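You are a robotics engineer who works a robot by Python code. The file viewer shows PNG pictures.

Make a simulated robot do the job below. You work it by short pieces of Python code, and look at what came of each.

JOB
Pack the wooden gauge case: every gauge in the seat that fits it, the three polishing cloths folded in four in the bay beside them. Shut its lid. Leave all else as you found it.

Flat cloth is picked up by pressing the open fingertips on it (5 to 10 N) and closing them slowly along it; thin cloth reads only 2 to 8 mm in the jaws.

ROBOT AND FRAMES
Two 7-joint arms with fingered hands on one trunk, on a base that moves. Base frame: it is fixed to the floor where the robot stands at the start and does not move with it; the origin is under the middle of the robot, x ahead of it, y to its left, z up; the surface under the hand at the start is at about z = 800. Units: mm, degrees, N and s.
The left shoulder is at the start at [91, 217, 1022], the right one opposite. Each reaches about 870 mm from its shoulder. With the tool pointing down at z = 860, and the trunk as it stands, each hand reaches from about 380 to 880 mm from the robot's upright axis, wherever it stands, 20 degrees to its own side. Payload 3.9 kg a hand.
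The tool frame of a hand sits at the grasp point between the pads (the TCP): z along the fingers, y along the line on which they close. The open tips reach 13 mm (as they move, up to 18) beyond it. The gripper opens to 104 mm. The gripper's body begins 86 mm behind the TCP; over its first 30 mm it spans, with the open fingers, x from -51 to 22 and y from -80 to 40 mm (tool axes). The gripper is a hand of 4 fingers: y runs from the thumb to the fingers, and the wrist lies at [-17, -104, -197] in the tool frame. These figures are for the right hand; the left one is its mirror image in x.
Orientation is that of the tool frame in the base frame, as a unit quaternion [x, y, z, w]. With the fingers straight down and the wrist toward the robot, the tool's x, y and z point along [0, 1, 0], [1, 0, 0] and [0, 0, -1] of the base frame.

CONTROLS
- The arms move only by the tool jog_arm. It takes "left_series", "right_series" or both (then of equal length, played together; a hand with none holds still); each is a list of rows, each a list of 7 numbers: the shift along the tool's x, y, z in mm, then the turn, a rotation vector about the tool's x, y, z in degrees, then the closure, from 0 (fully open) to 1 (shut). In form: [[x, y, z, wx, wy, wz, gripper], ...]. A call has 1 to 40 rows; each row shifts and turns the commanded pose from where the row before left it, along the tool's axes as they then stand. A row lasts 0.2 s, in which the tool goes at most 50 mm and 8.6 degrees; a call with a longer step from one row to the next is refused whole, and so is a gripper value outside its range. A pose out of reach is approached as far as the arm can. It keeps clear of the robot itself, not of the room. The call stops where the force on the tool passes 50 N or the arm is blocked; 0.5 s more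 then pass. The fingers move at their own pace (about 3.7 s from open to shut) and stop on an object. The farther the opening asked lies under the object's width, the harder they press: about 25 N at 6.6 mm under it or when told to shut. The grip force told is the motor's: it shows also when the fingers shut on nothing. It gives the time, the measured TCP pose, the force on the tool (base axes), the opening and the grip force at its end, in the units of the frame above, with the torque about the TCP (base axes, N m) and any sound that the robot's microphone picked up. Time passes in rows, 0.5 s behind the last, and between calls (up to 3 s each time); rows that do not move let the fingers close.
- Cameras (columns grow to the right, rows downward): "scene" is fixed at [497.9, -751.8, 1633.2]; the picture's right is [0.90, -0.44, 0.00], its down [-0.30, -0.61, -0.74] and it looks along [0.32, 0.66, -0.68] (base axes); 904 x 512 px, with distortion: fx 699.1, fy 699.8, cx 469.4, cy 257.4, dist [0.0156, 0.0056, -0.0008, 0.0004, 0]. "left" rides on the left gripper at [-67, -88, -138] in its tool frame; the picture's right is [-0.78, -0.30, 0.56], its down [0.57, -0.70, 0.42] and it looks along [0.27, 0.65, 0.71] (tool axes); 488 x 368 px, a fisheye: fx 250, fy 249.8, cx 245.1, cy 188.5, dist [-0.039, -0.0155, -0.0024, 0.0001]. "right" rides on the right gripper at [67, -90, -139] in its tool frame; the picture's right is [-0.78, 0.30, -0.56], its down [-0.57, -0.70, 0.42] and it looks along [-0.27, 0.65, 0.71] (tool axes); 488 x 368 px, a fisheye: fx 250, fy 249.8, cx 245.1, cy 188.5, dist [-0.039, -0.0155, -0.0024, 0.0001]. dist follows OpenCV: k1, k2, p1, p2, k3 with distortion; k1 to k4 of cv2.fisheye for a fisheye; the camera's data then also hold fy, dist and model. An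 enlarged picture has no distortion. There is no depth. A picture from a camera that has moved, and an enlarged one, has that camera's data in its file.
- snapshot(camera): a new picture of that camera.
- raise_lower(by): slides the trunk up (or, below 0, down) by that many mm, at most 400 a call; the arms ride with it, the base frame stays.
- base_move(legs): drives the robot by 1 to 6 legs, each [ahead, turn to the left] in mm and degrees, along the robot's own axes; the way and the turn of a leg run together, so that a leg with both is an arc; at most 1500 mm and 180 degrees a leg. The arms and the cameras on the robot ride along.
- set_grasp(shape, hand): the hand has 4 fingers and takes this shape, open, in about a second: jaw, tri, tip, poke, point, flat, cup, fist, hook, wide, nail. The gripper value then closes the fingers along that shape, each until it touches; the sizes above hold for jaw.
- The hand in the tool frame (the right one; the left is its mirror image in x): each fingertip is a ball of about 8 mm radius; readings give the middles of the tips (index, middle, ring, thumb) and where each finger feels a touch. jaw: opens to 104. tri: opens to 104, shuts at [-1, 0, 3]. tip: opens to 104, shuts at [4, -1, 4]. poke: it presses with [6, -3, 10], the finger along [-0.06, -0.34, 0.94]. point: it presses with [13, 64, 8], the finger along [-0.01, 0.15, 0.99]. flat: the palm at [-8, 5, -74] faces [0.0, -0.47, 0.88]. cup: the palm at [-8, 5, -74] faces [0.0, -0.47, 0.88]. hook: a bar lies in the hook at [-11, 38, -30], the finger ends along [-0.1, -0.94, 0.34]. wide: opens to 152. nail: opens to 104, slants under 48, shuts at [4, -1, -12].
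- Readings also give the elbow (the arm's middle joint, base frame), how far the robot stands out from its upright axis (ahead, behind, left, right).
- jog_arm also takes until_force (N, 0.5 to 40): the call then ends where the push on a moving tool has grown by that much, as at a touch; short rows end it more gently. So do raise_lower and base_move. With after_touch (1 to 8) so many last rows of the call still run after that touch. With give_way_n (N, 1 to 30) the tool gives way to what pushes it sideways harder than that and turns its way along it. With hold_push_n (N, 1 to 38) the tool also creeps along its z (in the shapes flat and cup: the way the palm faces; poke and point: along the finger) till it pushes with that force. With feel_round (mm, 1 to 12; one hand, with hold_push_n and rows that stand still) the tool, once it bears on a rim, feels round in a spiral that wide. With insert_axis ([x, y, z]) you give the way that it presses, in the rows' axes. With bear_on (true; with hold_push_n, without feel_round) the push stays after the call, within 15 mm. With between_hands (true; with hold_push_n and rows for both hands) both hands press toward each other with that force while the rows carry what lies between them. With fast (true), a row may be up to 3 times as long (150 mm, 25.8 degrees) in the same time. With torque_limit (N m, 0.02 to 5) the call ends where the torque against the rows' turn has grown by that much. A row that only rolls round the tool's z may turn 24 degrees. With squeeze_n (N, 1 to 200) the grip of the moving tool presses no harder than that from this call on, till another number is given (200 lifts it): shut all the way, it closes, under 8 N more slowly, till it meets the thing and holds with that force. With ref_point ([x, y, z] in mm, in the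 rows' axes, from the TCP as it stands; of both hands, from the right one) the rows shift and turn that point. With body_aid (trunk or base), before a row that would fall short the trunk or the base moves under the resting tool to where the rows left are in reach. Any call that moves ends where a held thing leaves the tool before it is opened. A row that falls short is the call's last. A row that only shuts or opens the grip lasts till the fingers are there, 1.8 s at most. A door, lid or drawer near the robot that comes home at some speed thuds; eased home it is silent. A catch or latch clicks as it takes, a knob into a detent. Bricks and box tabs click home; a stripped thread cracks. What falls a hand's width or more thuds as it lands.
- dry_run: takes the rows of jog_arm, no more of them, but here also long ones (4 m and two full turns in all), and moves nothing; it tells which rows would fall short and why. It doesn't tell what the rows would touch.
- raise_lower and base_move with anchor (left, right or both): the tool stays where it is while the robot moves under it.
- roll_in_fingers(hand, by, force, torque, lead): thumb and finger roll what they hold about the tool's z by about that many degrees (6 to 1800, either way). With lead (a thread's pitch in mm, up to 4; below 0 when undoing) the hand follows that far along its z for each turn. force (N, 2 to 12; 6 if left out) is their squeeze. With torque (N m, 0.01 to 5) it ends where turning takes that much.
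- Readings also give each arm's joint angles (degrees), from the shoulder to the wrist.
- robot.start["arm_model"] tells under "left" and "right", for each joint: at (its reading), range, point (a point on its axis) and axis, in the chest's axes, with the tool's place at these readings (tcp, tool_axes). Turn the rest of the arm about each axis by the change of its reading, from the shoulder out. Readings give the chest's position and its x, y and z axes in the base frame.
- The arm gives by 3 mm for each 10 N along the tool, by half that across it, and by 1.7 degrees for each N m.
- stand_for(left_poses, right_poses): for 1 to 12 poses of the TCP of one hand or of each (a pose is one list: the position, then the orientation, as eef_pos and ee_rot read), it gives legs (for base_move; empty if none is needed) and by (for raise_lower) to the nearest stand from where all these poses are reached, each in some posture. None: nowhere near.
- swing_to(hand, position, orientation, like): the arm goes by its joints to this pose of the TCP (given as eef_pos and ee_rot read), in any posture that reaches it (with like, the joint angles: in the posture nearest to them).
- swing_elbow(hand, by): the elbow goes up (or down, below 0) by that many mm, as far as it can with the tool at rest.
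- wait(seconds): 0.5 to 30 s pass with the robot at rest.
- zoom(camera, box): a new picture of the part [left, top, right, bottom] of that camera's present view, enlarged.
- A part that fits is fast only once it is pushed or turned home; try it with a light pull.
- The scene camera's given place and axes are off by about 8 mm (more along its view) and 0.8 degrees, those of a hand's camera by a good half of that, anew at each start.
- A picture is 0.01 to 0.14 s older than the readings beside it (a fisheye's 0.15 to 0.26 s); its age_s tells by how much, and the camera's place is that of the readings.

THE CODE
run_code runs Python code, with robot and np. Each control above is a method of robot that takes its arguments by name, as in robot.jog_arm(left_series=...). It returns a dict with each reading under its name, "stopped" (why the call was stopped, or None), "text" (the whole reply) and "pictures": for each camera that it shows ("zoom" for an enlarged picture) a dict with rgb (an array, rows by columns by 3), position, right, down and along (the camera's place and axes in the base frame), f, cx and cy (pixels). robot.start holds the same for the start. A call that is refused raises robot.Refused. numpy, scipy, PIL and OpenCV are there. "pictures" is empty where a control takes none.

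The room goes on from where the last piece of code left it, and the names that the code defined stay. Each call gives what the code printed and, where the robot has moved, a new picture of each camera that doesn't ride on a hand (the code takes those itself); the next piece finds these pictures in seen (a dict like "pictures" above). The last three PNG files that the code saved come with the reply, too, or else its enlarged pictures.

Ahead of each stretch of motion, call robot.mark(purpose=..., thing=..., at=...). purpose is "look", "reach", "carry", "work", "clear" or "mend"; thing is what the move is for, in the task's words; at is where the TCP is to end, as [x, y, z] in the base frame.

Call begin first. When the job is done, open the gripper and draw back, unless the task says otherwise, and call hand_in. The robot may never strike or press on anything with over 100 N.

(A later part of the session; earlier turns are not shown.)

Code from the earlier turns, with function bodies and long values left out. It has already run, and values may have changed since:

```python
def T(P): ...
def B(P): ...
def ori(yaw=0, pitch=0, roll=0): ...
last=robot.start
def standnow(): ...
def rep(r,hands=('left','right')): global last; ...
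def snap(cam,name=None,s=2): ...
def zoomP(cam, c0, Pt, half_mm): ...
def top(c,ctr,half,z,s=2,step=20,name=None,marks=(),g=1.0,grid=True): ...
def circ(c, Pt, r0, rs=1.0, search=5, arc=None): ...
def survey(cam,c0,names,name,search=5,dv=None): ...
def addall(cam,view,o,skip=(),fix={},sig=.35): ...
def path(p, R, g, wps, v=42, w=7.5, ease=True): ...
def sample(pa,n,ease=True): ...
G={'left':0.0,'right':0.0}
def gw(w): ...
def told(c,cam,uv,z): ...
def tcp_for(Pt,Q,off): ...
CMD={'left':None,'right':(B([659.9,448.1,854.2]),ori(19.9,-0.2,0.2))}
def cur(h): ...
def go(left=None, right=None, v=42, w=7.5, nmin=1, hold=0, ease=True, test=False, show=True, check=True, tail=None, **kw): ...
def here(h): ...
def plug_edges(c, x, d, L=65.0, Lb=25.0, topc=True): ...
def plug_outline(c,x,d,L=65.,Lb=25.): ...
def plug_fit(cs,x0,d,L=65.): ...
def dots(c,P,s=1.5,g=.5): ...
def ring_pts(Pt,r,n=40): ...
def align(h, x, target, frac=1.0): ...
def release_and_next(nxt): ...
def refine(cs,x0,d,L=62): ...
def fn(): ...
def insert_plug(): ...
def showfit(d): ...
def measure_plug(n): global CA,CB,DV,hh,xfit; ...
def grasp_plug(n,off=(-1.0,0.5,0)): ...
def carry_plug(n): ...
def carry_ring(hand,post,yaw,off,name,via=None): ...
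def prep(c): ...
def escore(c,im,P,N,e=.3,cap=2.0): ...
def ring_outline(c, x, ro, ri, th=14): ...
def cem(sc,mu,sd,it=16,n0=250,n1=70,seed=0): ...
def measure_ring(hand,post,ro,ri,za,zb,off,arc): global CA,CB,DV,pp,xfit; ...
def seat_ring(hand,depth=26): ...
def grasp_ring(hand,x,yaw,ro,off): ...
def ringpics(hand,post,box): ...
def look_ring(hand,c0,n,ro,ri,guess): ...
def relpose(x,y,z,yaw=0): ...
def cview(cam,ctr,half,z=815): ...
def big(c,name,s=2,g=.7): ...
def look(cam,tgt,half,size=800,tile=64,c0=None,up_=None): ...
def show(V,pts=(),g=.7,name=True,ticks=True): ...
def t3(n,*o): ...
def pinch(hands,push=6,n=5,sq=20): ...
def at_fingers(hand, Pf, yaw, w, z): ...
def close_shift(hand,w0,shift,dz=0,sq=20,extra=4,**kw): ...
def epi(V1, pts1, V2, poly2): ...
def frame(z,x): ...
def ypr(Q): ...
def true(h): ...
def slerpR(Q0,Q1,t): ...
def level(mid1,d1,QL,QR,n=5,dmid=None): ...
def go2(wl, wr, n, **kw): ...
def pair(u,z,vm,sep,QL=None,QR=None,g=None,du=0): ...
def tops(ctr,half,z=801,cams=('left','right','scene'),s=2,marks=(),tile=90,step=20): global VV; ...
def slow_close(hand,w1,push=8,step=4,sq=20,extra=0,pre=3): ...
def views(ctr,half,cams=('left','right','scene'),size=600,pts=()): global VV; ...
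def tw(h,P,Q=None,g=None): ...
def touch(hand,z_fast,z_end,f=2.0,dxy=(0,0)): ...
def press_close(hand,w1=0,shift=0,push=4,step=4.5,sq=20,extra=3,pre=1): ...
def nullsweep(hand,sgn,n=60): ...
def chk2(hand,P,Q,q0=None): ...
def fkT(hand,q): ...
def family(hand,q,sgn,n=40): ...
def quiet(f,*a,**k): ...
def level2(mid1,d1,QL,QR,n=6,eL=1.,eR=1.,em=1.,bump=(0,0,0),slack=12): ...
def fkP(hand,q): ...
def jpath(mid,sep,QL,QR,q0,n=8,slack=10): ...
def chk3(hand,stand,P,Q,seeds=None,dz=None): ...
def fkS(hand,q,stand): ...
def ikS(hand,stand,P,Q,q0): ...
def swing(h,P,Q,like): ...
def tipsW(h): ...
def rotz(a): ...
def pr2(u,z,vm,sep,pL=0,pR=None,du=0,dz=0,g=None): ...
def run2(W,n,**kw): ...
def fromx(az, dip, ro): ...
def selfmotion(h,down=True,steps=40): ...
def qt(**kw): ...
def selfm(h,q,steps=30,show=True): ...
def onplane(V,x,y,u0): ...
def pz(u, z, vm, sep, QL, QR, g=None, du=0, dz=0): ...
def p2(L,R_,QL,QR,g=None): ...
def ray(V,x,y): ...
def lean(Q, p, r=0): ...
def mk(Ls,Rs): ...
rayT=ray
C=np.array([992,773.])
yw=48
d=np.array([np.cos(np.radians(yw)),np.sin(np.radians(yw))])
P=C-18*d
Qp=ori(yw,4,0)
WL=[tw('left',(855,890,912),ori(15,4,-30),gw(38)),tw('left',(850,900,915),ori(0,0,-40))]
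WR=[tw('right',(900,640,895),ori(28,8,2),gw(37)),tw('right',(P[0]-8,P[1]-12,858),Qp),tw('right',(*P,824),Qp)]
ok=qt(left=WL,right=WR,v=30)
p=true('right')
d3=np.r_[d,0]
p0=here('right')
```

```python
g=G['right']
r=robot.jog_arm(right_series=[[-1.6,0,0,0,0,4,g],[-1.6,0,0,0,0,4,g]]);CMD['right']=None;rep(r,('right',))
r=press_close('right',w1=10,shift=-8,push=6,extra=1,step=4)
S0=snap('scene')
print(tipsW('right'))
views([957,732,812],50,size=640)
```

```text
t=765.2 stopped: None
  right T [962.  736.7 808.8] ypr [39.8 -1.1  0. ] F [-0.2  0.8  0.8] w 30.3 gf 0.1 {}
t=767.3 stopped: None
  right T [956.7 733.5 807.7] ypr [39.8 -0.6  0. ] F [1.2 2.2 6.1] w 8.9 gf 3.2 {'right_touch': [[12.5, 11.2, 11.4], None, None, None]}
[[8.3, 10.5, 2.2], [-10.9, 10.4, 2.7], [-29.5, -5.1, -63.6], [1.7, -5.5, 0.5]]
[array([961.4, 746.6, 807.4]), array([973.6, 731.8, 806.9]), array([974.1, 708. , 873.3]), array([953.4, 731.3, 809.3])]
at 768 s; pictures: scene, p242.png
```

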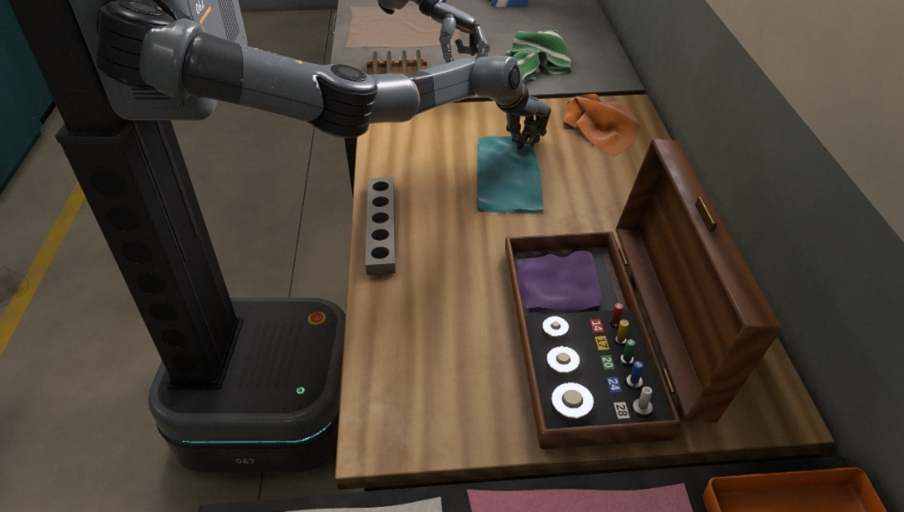

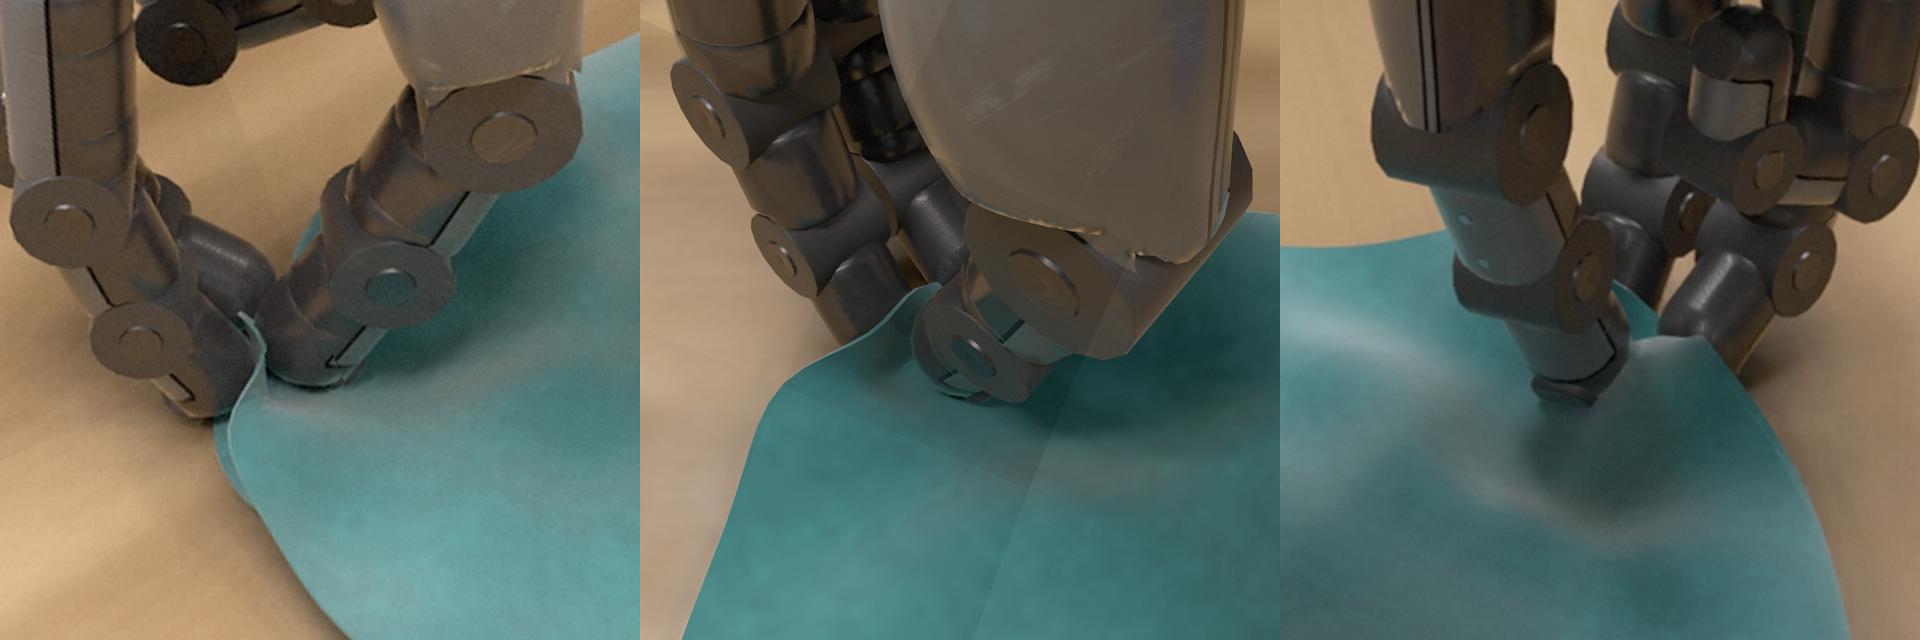

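```python
r=press_close('right',w1=0,shift=-2,push=3.5,pre=0)
robot.mark(purpose='work',thing='teal polishing cloth',at=B([905,735,895]).tolist())
go(right=[tw('right',(956,732,824),ori(39,0,0)),tw('right',(950,733,845),ori(35,1,0))],v=12)
S0=snap('scene')
print(last['right_fingertips'])
views([935,740,825],70,size=640)
```

```text
t=769.5 stopped: None
  right T [954.3 730.9 807.9] ypr [39.8 -0.8 -0. ] F [0.4 0.9 4.3] w 2.2 gf 19.9 {'right_mean force': [1.03, 0.86, 4.15]}
[[7.1, 9.6, 2.6], [-10.9, 8.4, 2.9], [-29.5, -5.1, -63.6], [-0.1, -4.6, 2.0]]
t=770.5 stopped: None
  right T [948.  732.7 841.5] ypr [35.2  1.   0. ] F [-0.5  0.7  0.2] w 1.9 gf 20.3 {}
[[6.2, 8.0, 3.2], [-10.9, 8.4, 2.9], [-29.5, -5.1, -63.6], [-0.1, -4.6, 2.0]]
at 771 s; pictures: scene, p243.png
```

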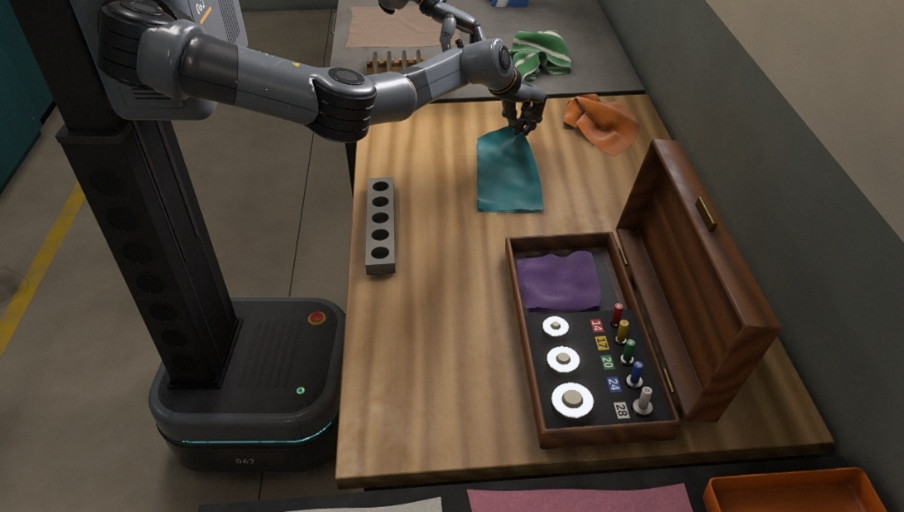

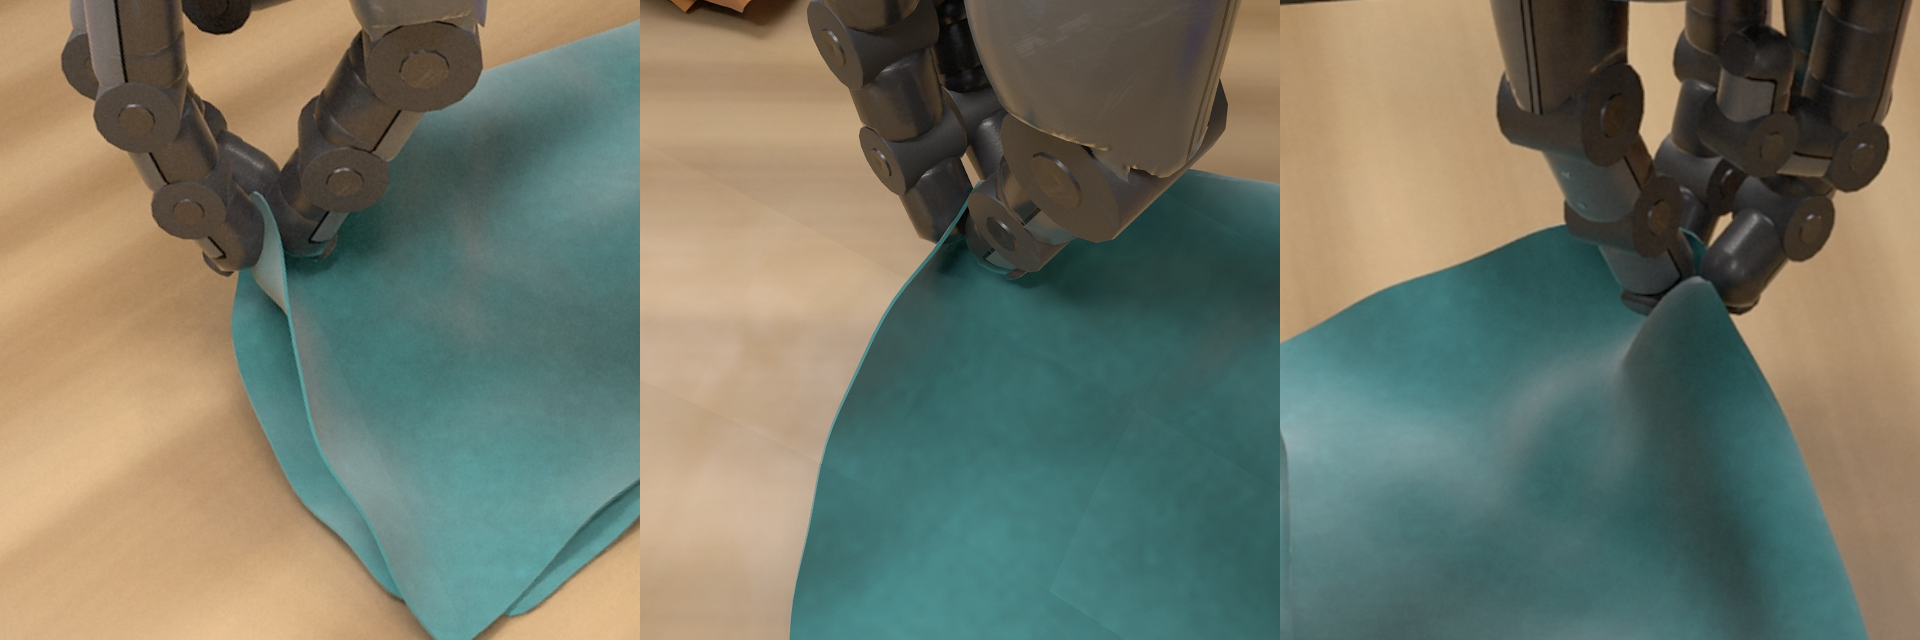

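```python
tops([905,740],70,z=806,s=4.5)
views([872,760,810],45,size=640)
print(true('right'))
```

```text
[950.  732.7 843.5]
at 775 s; pictures: p244.png, p245.png
```

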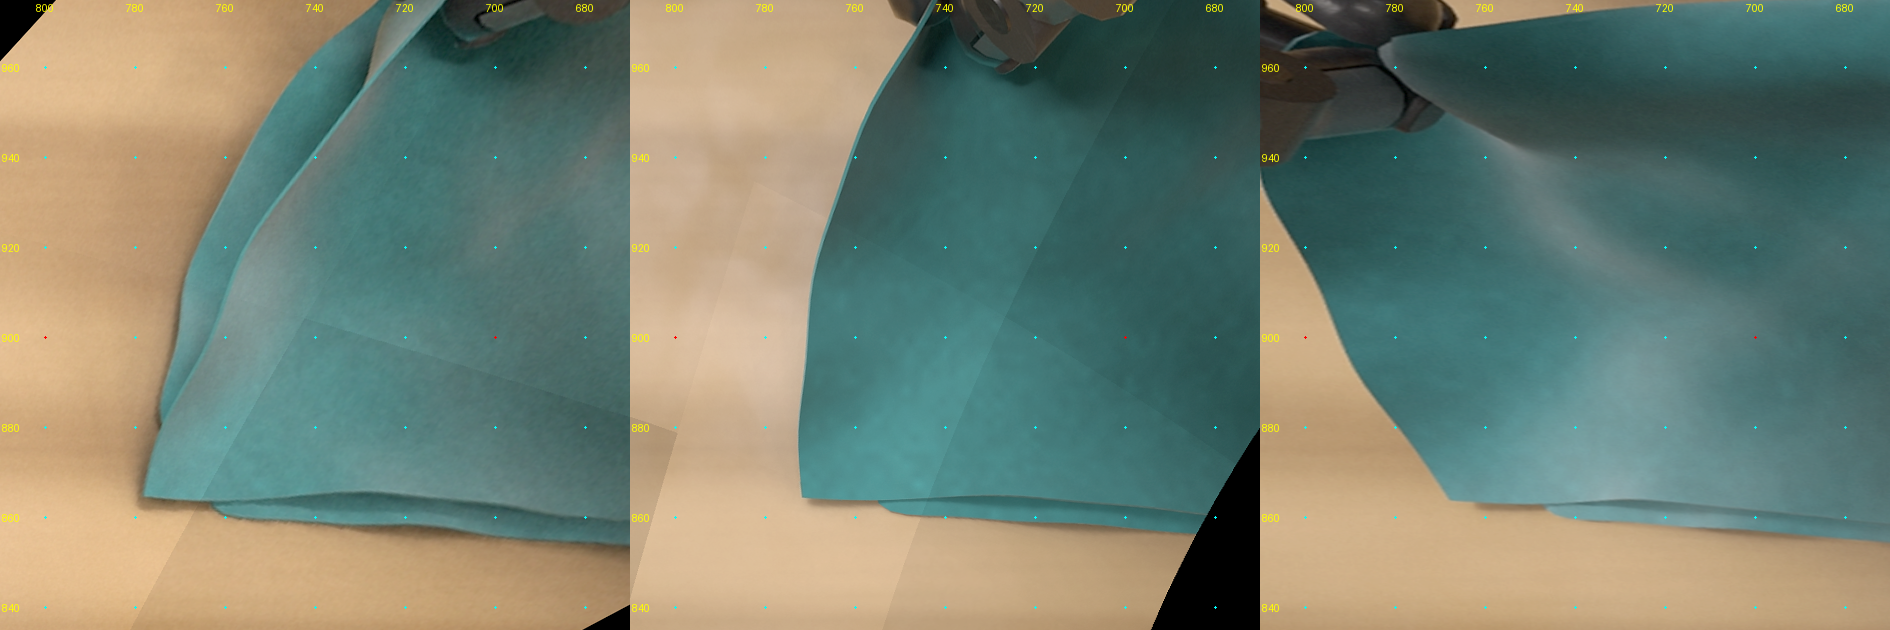

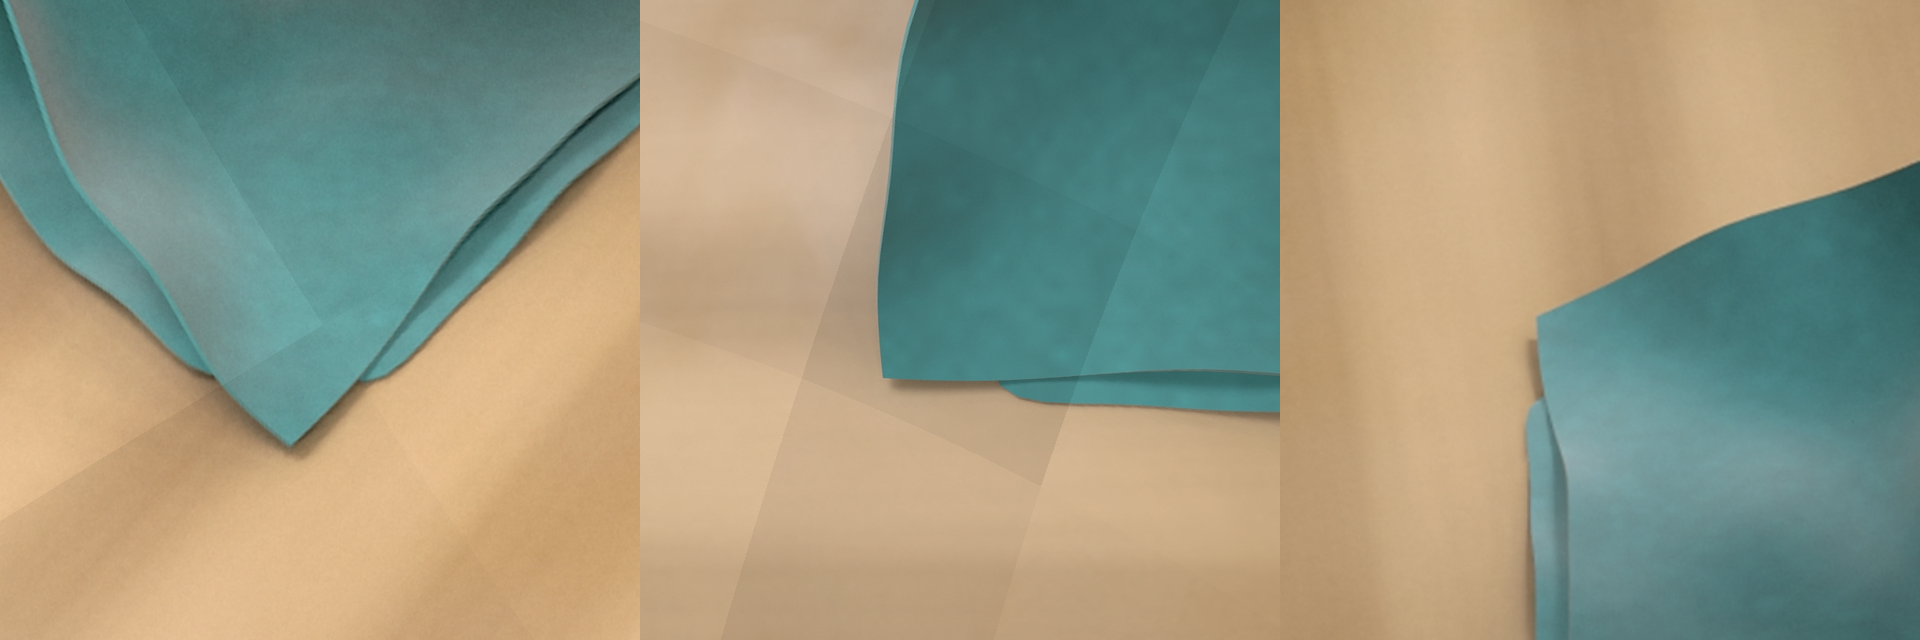

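```python
st=standnow()
QLp=ori(-6,14,-40);zt=T(QLp[:,2]);yt=T(QLp[:,1]);print(zt,yt)
pin=np.array([878,753,811.]);PLp=pin+31*yt-3*zt;print(PLp)
pre=PLp-zt*50+[0,10,8]
q0=np.array(last['left_joint angles'])
q1,e,m,el=ikS('left',st,pre,QLp,[14,51,-25,105,81,-47,38]);print(q1,e,m,pre)
for t in np.linspace(0,1,7):
    P_,R_,E,Wr=fkS('left',q0+(q1-q0)*t,st);print(P_.round(),T(R_[:,2]).round(2),E.round(),Wr.round())
print(chk3('left',st,PLp,QLp,seeds=[q1,q0]))
WR=[tw('right',(928,735,863),ori(28,2,8)),tw('right',(900,738,874),ori(20,2,15))]
print(qt(right=WR,left=[tw('left',pre,QLp,gw(46)),tw('left',PLp,QLp)]))
```

```text
[ 0.1 -0.7 -0.7] [ 1.  -0.1  0.2]
[907.6 751.8 820.7]
[ 21.3  65.6 -47.1 108.3  34.1 -13.1  73. ] 3.309913448839536e-05 35.65582149829781 [901.7 794.8 865.9]
[853. 899. 918.] [ 0.  -0.7 -0.8] [ 473. 1172. 1224.] [ 748. 1038. 1057.]
[866. 871. 909.] [ 0.  -0.6 -0.8] [ 490. 1169. 1201.] [ 760. 1015. 1044.]
[876. 845. 901.] [ 0.  -0.6 -0.8] [ 502. 1165. 1174.] [ 770.  993. 1031.]
[885. 824. 894.] [ 0.1 -0.6 -0.8] [ 510. 1160. 1146.] [ 776.  974. 1018.]
[893. 807. 887.] [ 0.1 -0.6 -0.8] [ 512. 1154. 1116.] [ 781.  960. 1005.]
[899. 797. 879.] [ 0.1 -0.7 -0.8] [ 509. 1146. 1085.] [784. 950. 993.]
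[905. 794. 869.] [ 0.1 -0.7 -0.7] [ 501. 1137. 1055.] [785. 947. 979.]
[ 17  48 -40 102  35 -20  58] e0 m42 el[ 496 1088  983] | [ 17  48 -40 102  35 -20  58] e0 m42 el[ 496 1088  983]
(True, "5 rows: ['every row is in reach']")
at 775 s; pictures: scene
```

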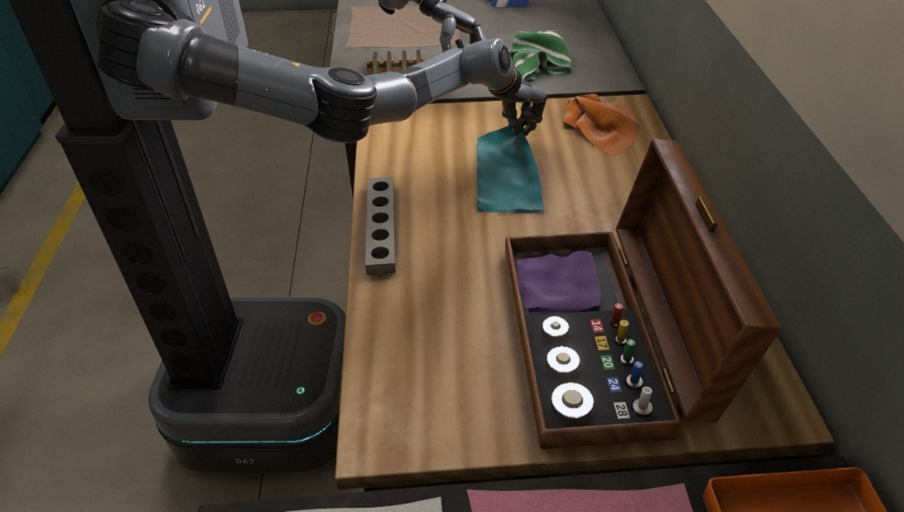

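```python
robot.mark(purpose='work',thing='teal polishing cloth',at=B([900,738,874]).tolist())
go(right=WR,v=14)
robot.mark(purpose='reach',thing='teal polishing cloth',at=B(PLp).tolist())
swing('left',pre+[0,10,8],QLp,[15,55,-40,108,40,-22,62])
S0=snap('scene')
views([895,755,835],60,size=640)
```

```text
t=776.2 stopped: None
  right T [897.7 737.  870.7] ypr [20.3  2.  15. ] F [-0.   0.9  0. ] w 0.7 gf 20.1 {}
t=778.2 stopped: None
  left T [905.  804.  876.8] ypr [ -5.8  13.8 -40.2] F [ 0.3  0.  -0.3] w 36.3 gf 0.0 {}
[16.2, 62.3, -37.0, 110.2, 47.7, -19.2, 56.5] [ 485.6 1134.3 1037.1]
at 779 s; pictures: scene, p246.png
```

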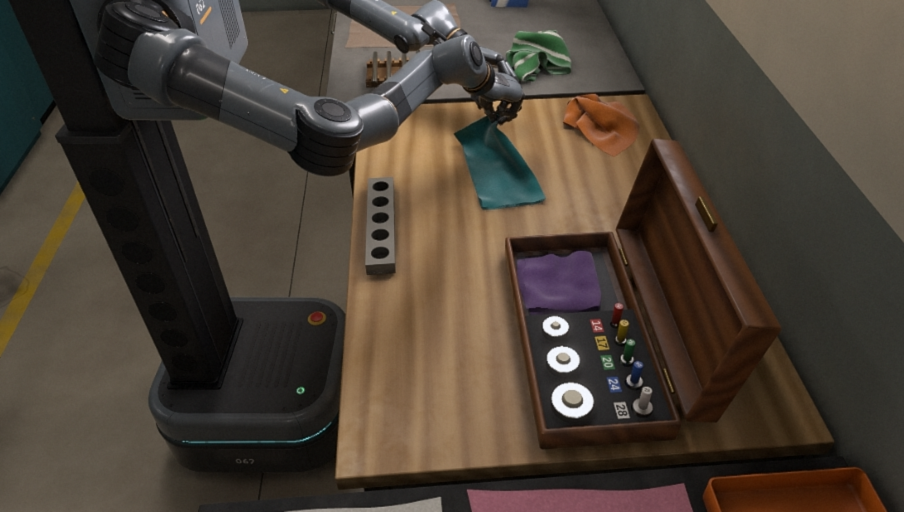

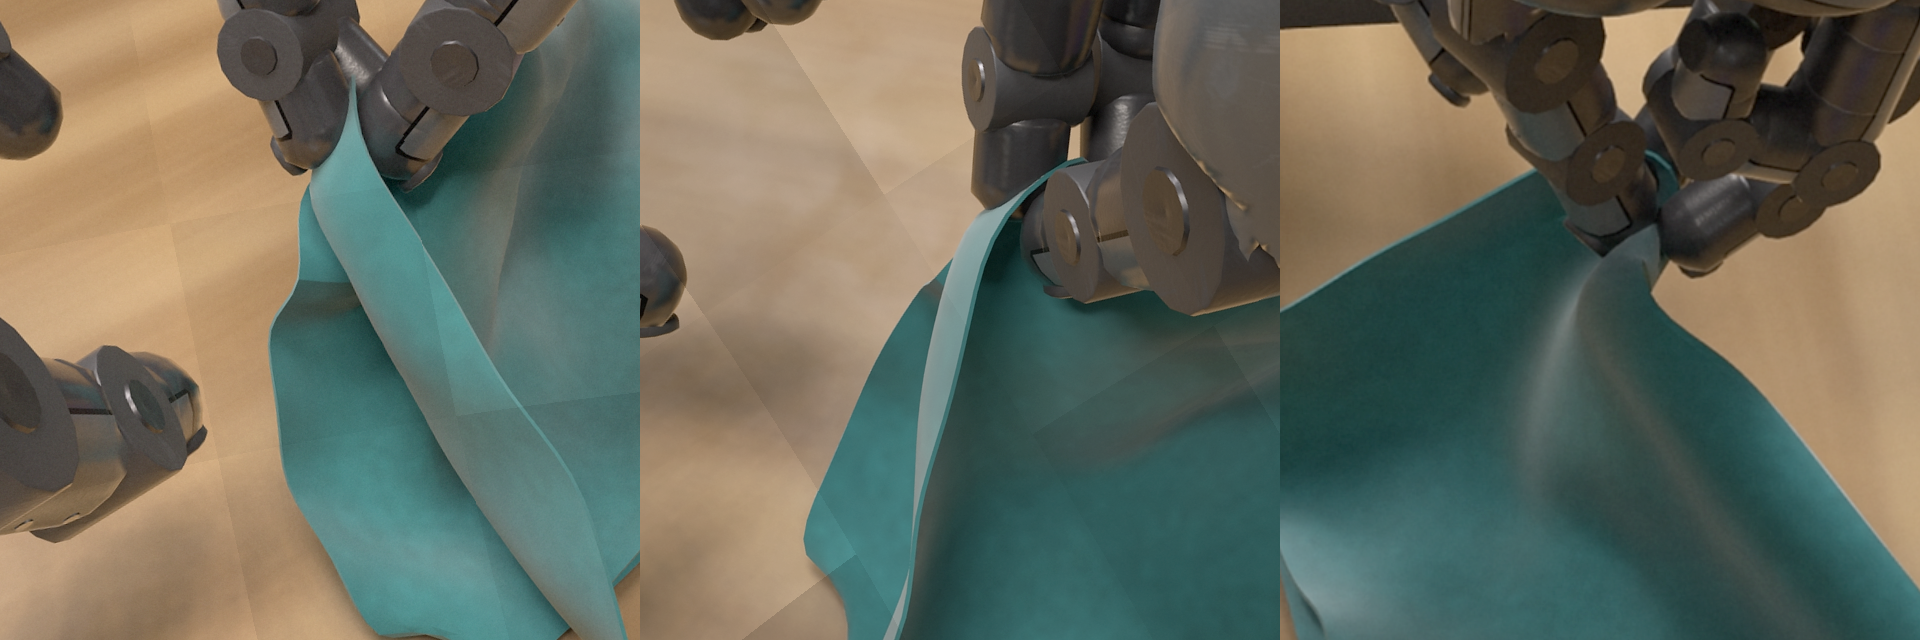

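```python
views([860,755,825],85,size=640)
tops([880,720],100,z=803,s=3)
```

```text
at 779 s; pictures: p247.png, p248.png
```

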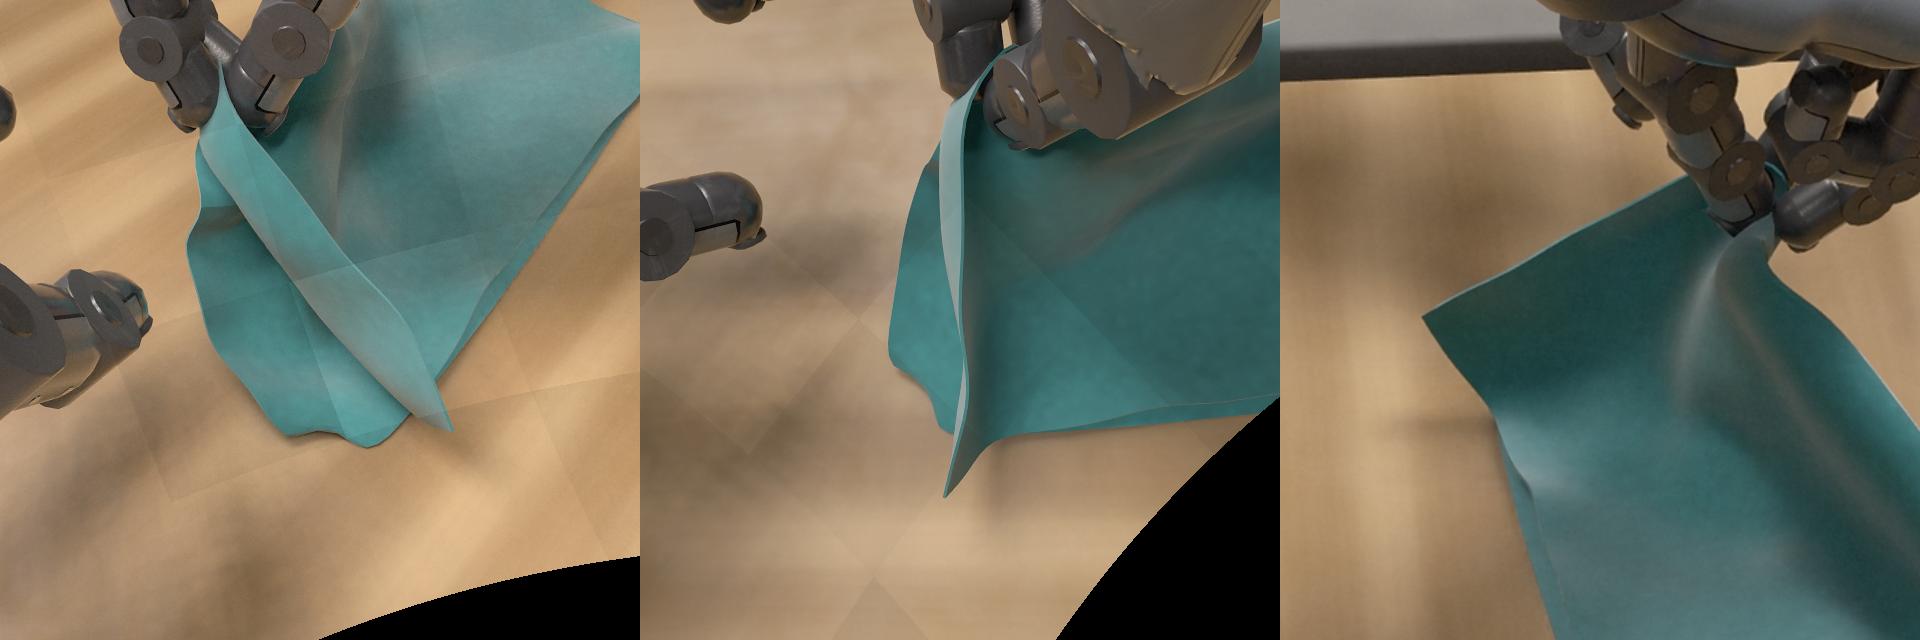

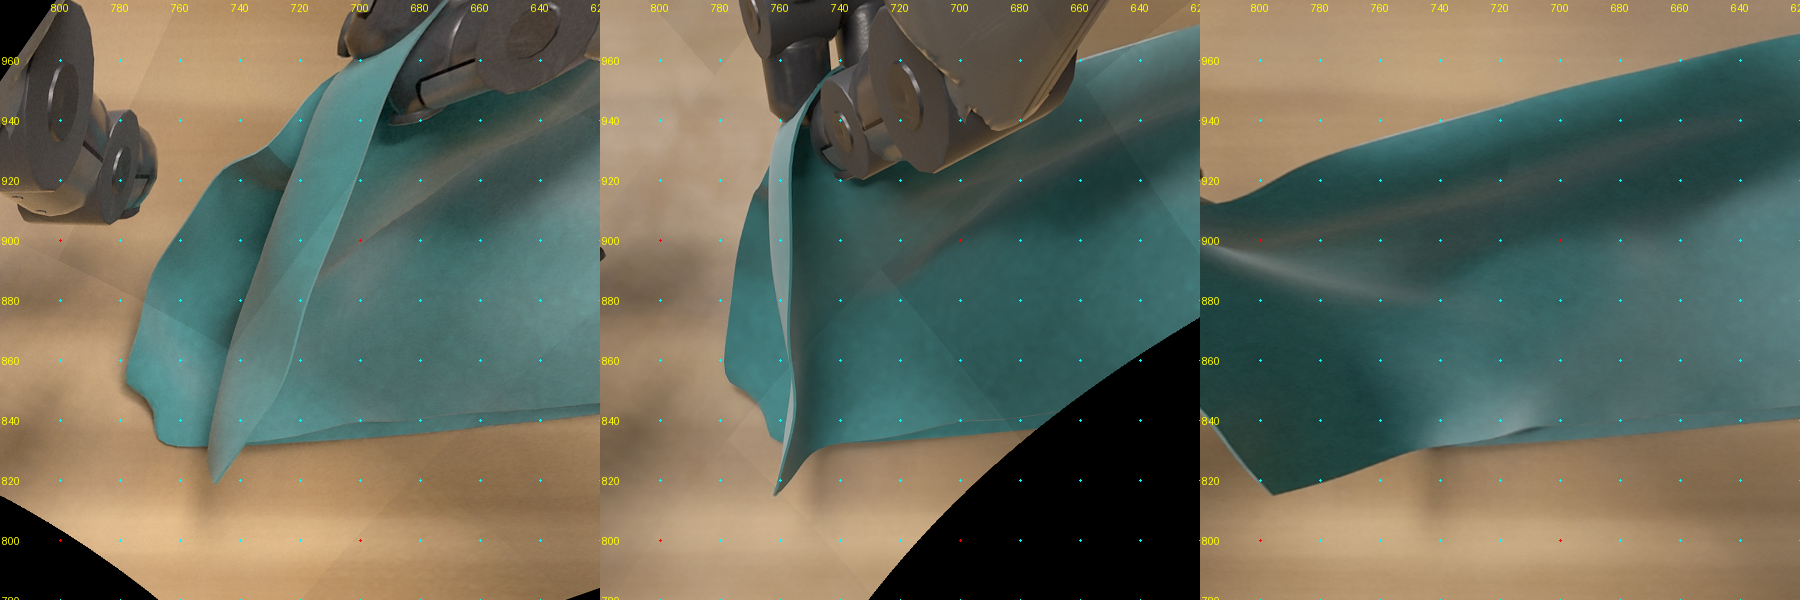

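```python
WR=[tw('right',(897,738,872),ori(52,6,-4))]
ok=qt(right=WR,w=5);print(ok)
if ok[0]:
    robot.mark(purpose='work',thing='teal polishing cloth',at=B([897,738,872]).tolist())
    go(right=WR,w=5)
    S0=snap('scene')
    views([865,760,825],80,size=640)
    tops([880,720],100,z=803,s=3)
```

```text
(True, "8 rows: ['every row is in reach']")
t=780.6 stopped: None
  right T [895.1 737.1 868.5] ypr [52.1  5.7 -3.9] F [-0.1  0.8  0.4] w 1.1 gf 20.0 {}
at 781 s; pictures: scene, p249.png, p250.png
```

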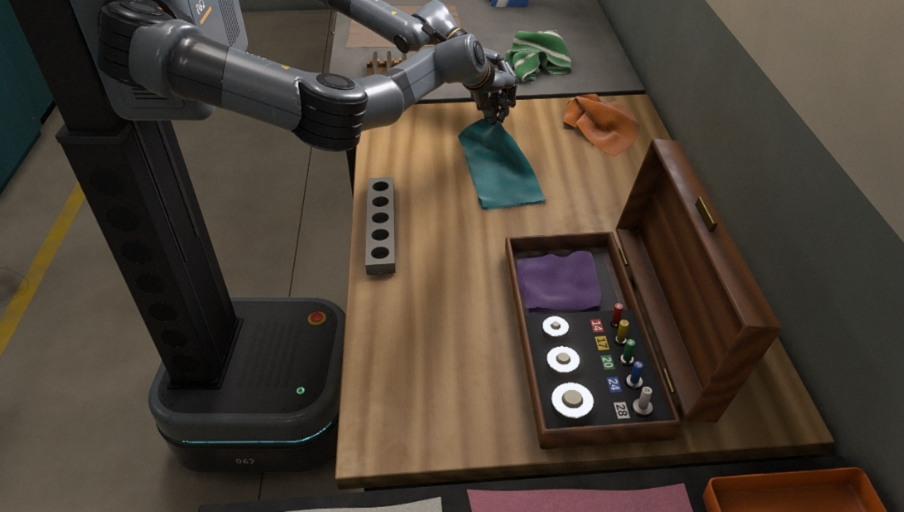

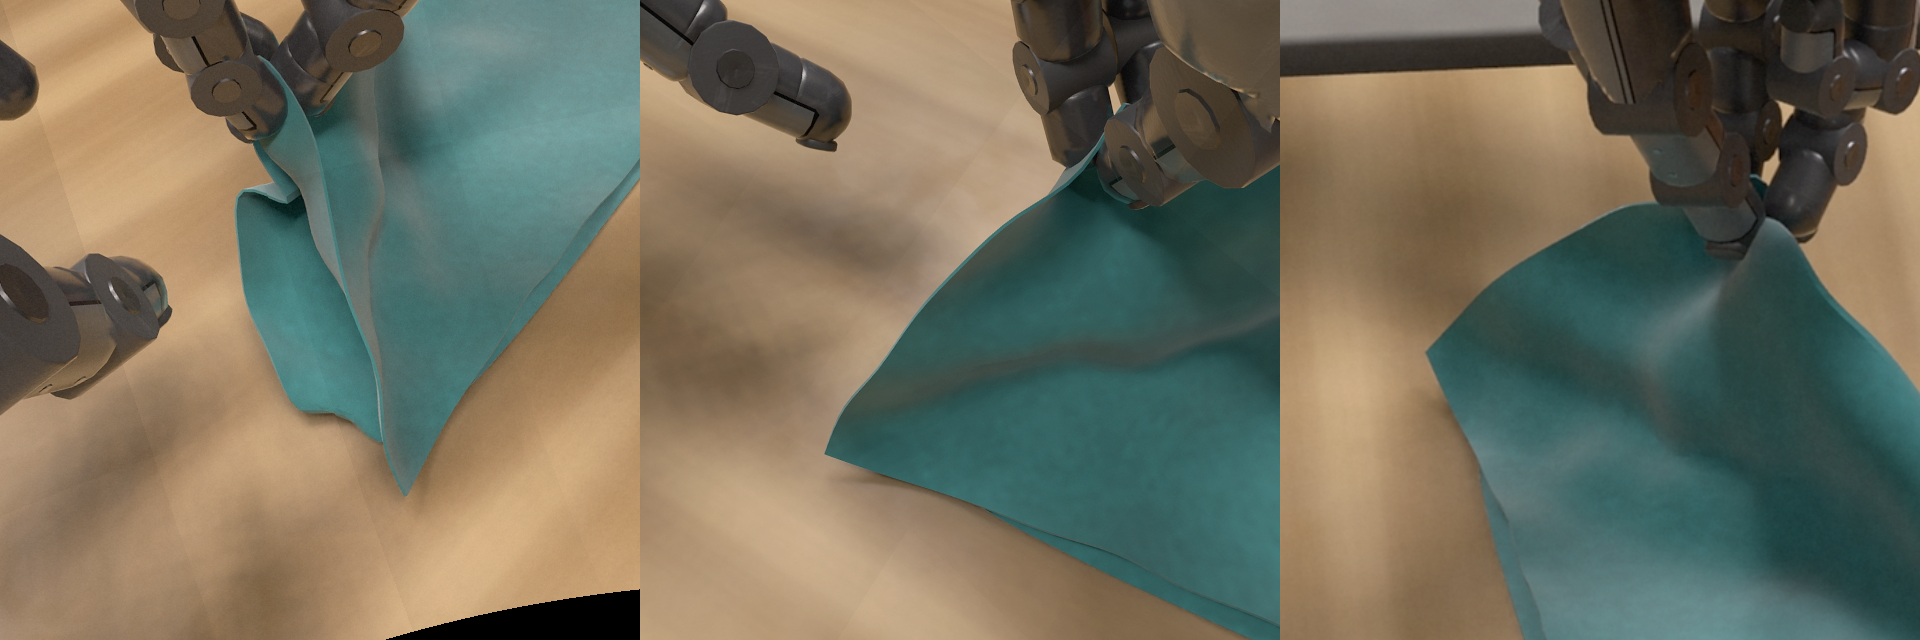

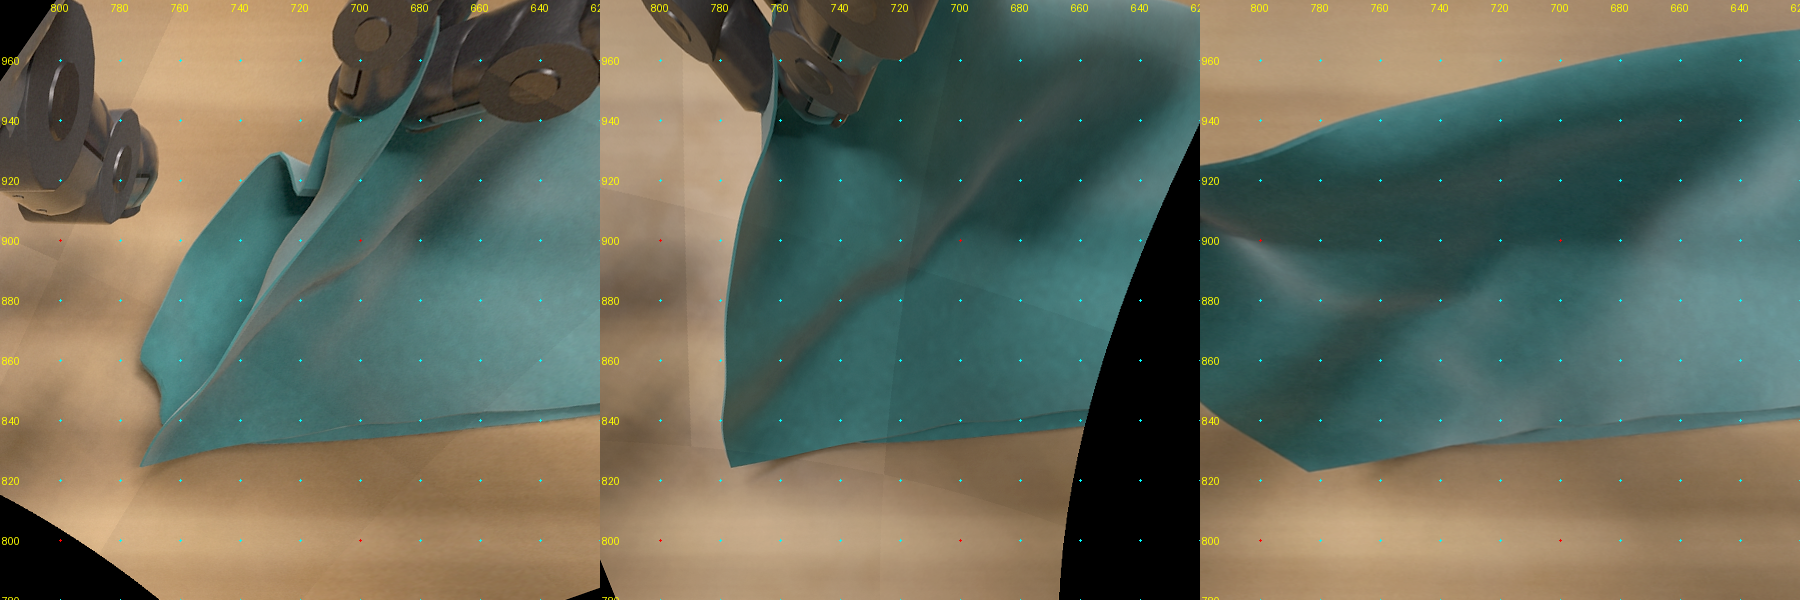

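```python
views([865,760,825],80,size=640)
t3('top corner',(VV['left'],405,495),(VV['right'],186,453),(VV['scene'],147,352))
print('top edge');epi(VV['left'],[(385,445),(380,380),(360,320),(338,270),(325,220),(318,160)],VV['scene'],[(147,352),(190,305),(230,268),(280,235),(330,210),(370,203),(410,206)])
def onv(V,x,y,v0):
    o,d_=rayT(V,x,y);return o+d_*(v0-o[1])/d_[1]
for x,y in [(335,415),(300,410),(265,355),(242,295),(237,240),(238,200),(295,195),(258,145)]:
    print((x,y),[onv(VV['left'],x,y,v0).round() for v0 in (778,772,765,755)])
print(T(VV['left']['position']))
```

```text
top corner [823.1 774.9 808. ] [0.5 0.7 0.6]
top edge
(385, 445) [831.6 773.9 820.1] [0. 0.] [182.1 313.6]
(380, 380) [839.2 767.6 832.6] [0.1 0.1] [213.7 283.1]
(360, 320) [848.9 764.1 843.1] [0. 0.] [253.2 252.7]
(338, 270) [858.  761.5 850.8] [0. 0.] [290.6 229.7]
(325, 220) [866.  757.1 857.9] [0. 0.] [324.6 212.7]
(318, 160) [875.3 749.3 864.7] [0. 0.] [365.5 203.8]
(335, 415) [array([844., 778., 825.]), array([849., 772., 812.]), array([855., 765., 797.]), array([863., 755., 775.])]
(300, 410) [array([855., 778., 815.]), array([861., 772., 801.]), array([868., 765., 785.]), array([878., 755., 762.])]
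(265, 355) [array([866., 778., 827.]), array([873., 772., 814.]), array([881., 765., 799.]), array([892., 755., 778.])]
(242, 295) [array([872., 778., 845.]), array([880., 772., 833.]), array([888., 765., 820.]), array([900., 755., 801.])]
(237, 240) [array([872., 778., 864.]), array([879., 772., 853.]), array([888., 765., 842.]), array([900., 755., 825.])]
(238, 200) [array([870., 778., 877.]), array([877., 772., 867.]), array([886., 765., 857.]), array([898., 755., 841.])]
(295, 195) [array([854., 778., 889.]), array([860., 772., 880.]), array([867., 765., 870.]), array([877., 755., 857.])]
(258, 145) [array([863., 778., 895.]), array([870., 772., 887.]), array([878., 765., 878.]), array([889., 755., 865.])]
[ 774.   858.8 1001.3]
at 781 s; pictures: p251.png
```

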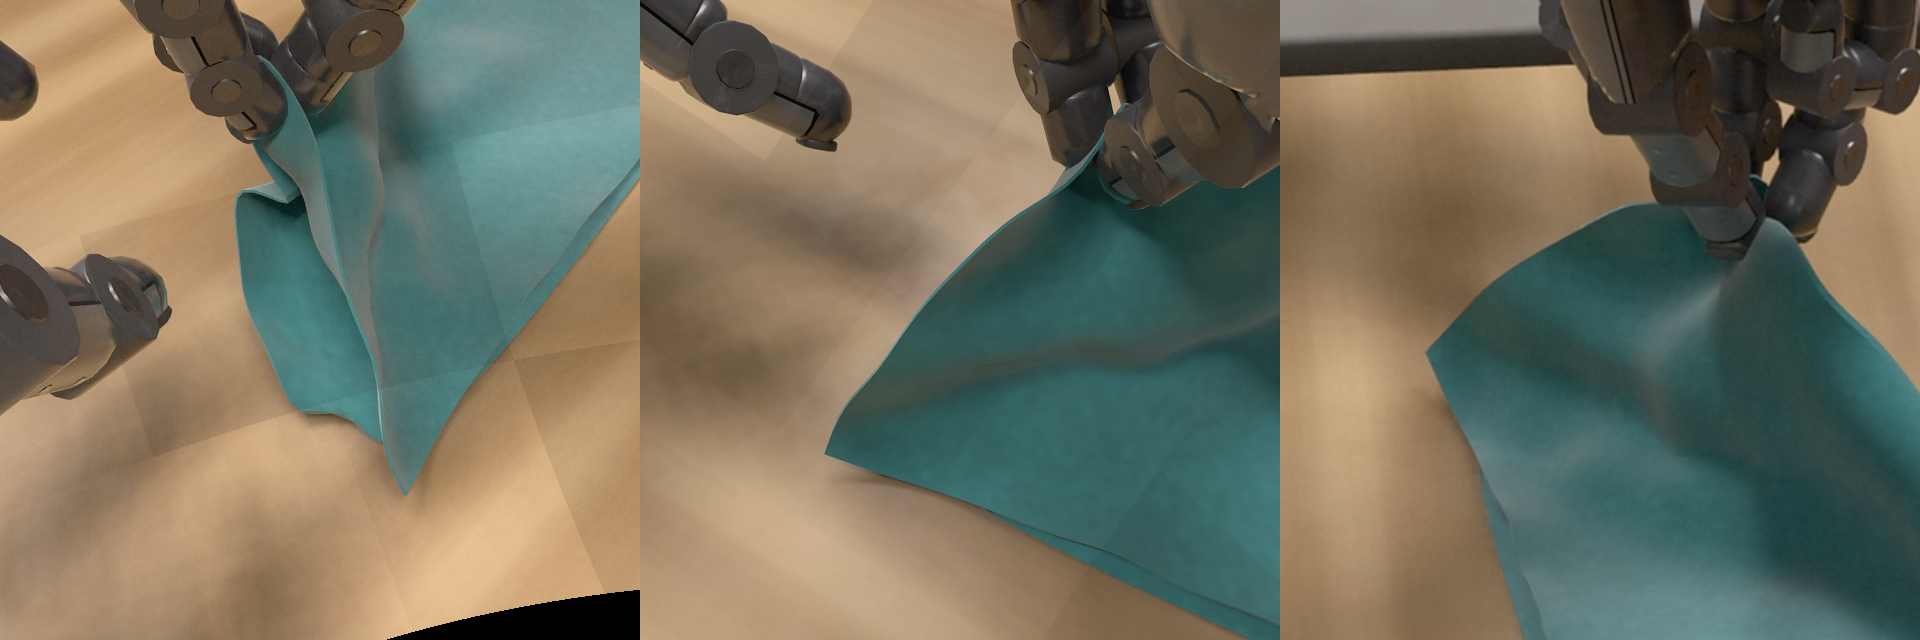

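```python
def fromtips(th,fi,yaw,roll):
    # TCP, orientation and opening that put the thumb tip and the fingers' middle at these places
    th=np.array(th,float);fi=np.array(fi,float);dv=fi-th;L_=np.linalg.norm(dv)
    Q=ori(np.degrees(np.arctan2(dv[1],dv[0])) if yaw is None else yaw,np.degrees(np.arcsin(dv[2]/L_)),roll)
    return (th+fi)/2-3.3*T(Q[:,2]),Q,gw(L_-16.5)
e0=fromtips((830,800,846),(915,797,829),None,-48);e1=fromtips((827,757,839),(914,755,822),None,-48)
print(e0[0],e1[0],104*(1-e1[2]))
W=[tw('left',*e0),tw('left',*e1)]
print(qt(left=W,v=14,w=5))
robot.mark(purpose='reach',thing='teal polishing cloth',at=B(e1[0]).tolist())
go(left=[W[0]],v=14,w=5,nmin=7)
go(left=[W[1]],v=12,w=5)
S0=snap('scene')
print(tipsW('left'),last['left_joint angles'])
views([868,757,828],65,size=640)
```

```text
[873.  800.9 839.7] [871.  758.4 832.7] 72.16791979064357
(True, "9 rows: ['every row is in reach']")
t=782.6 stopped: None
  left T [875.2 800.6 843.2] ypr [ -2.5 -11.2 -48.1] F [ 0.3  0.6 -0.6] w 71.4 gf 0.1 {}
t=783.9 stopped: None
  left T [873.6 757.8 835.5] ypr [ -1.5 -10.9 -48. ] F [ 0.4  0.3 -0.9] w 73.3 gf 0.0 {}
[array([913. , 746.5, 830. ]), array([910.8, 761.6, 814. ]), array([868.5, 818.6, 847.3]), array([826.6, 757.5, 839.4])] [23.8, 59.5, -44.3, 108.5, 61.6, -32.2, 67.6]
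at 785 s; pictures: scene, p252.png
```

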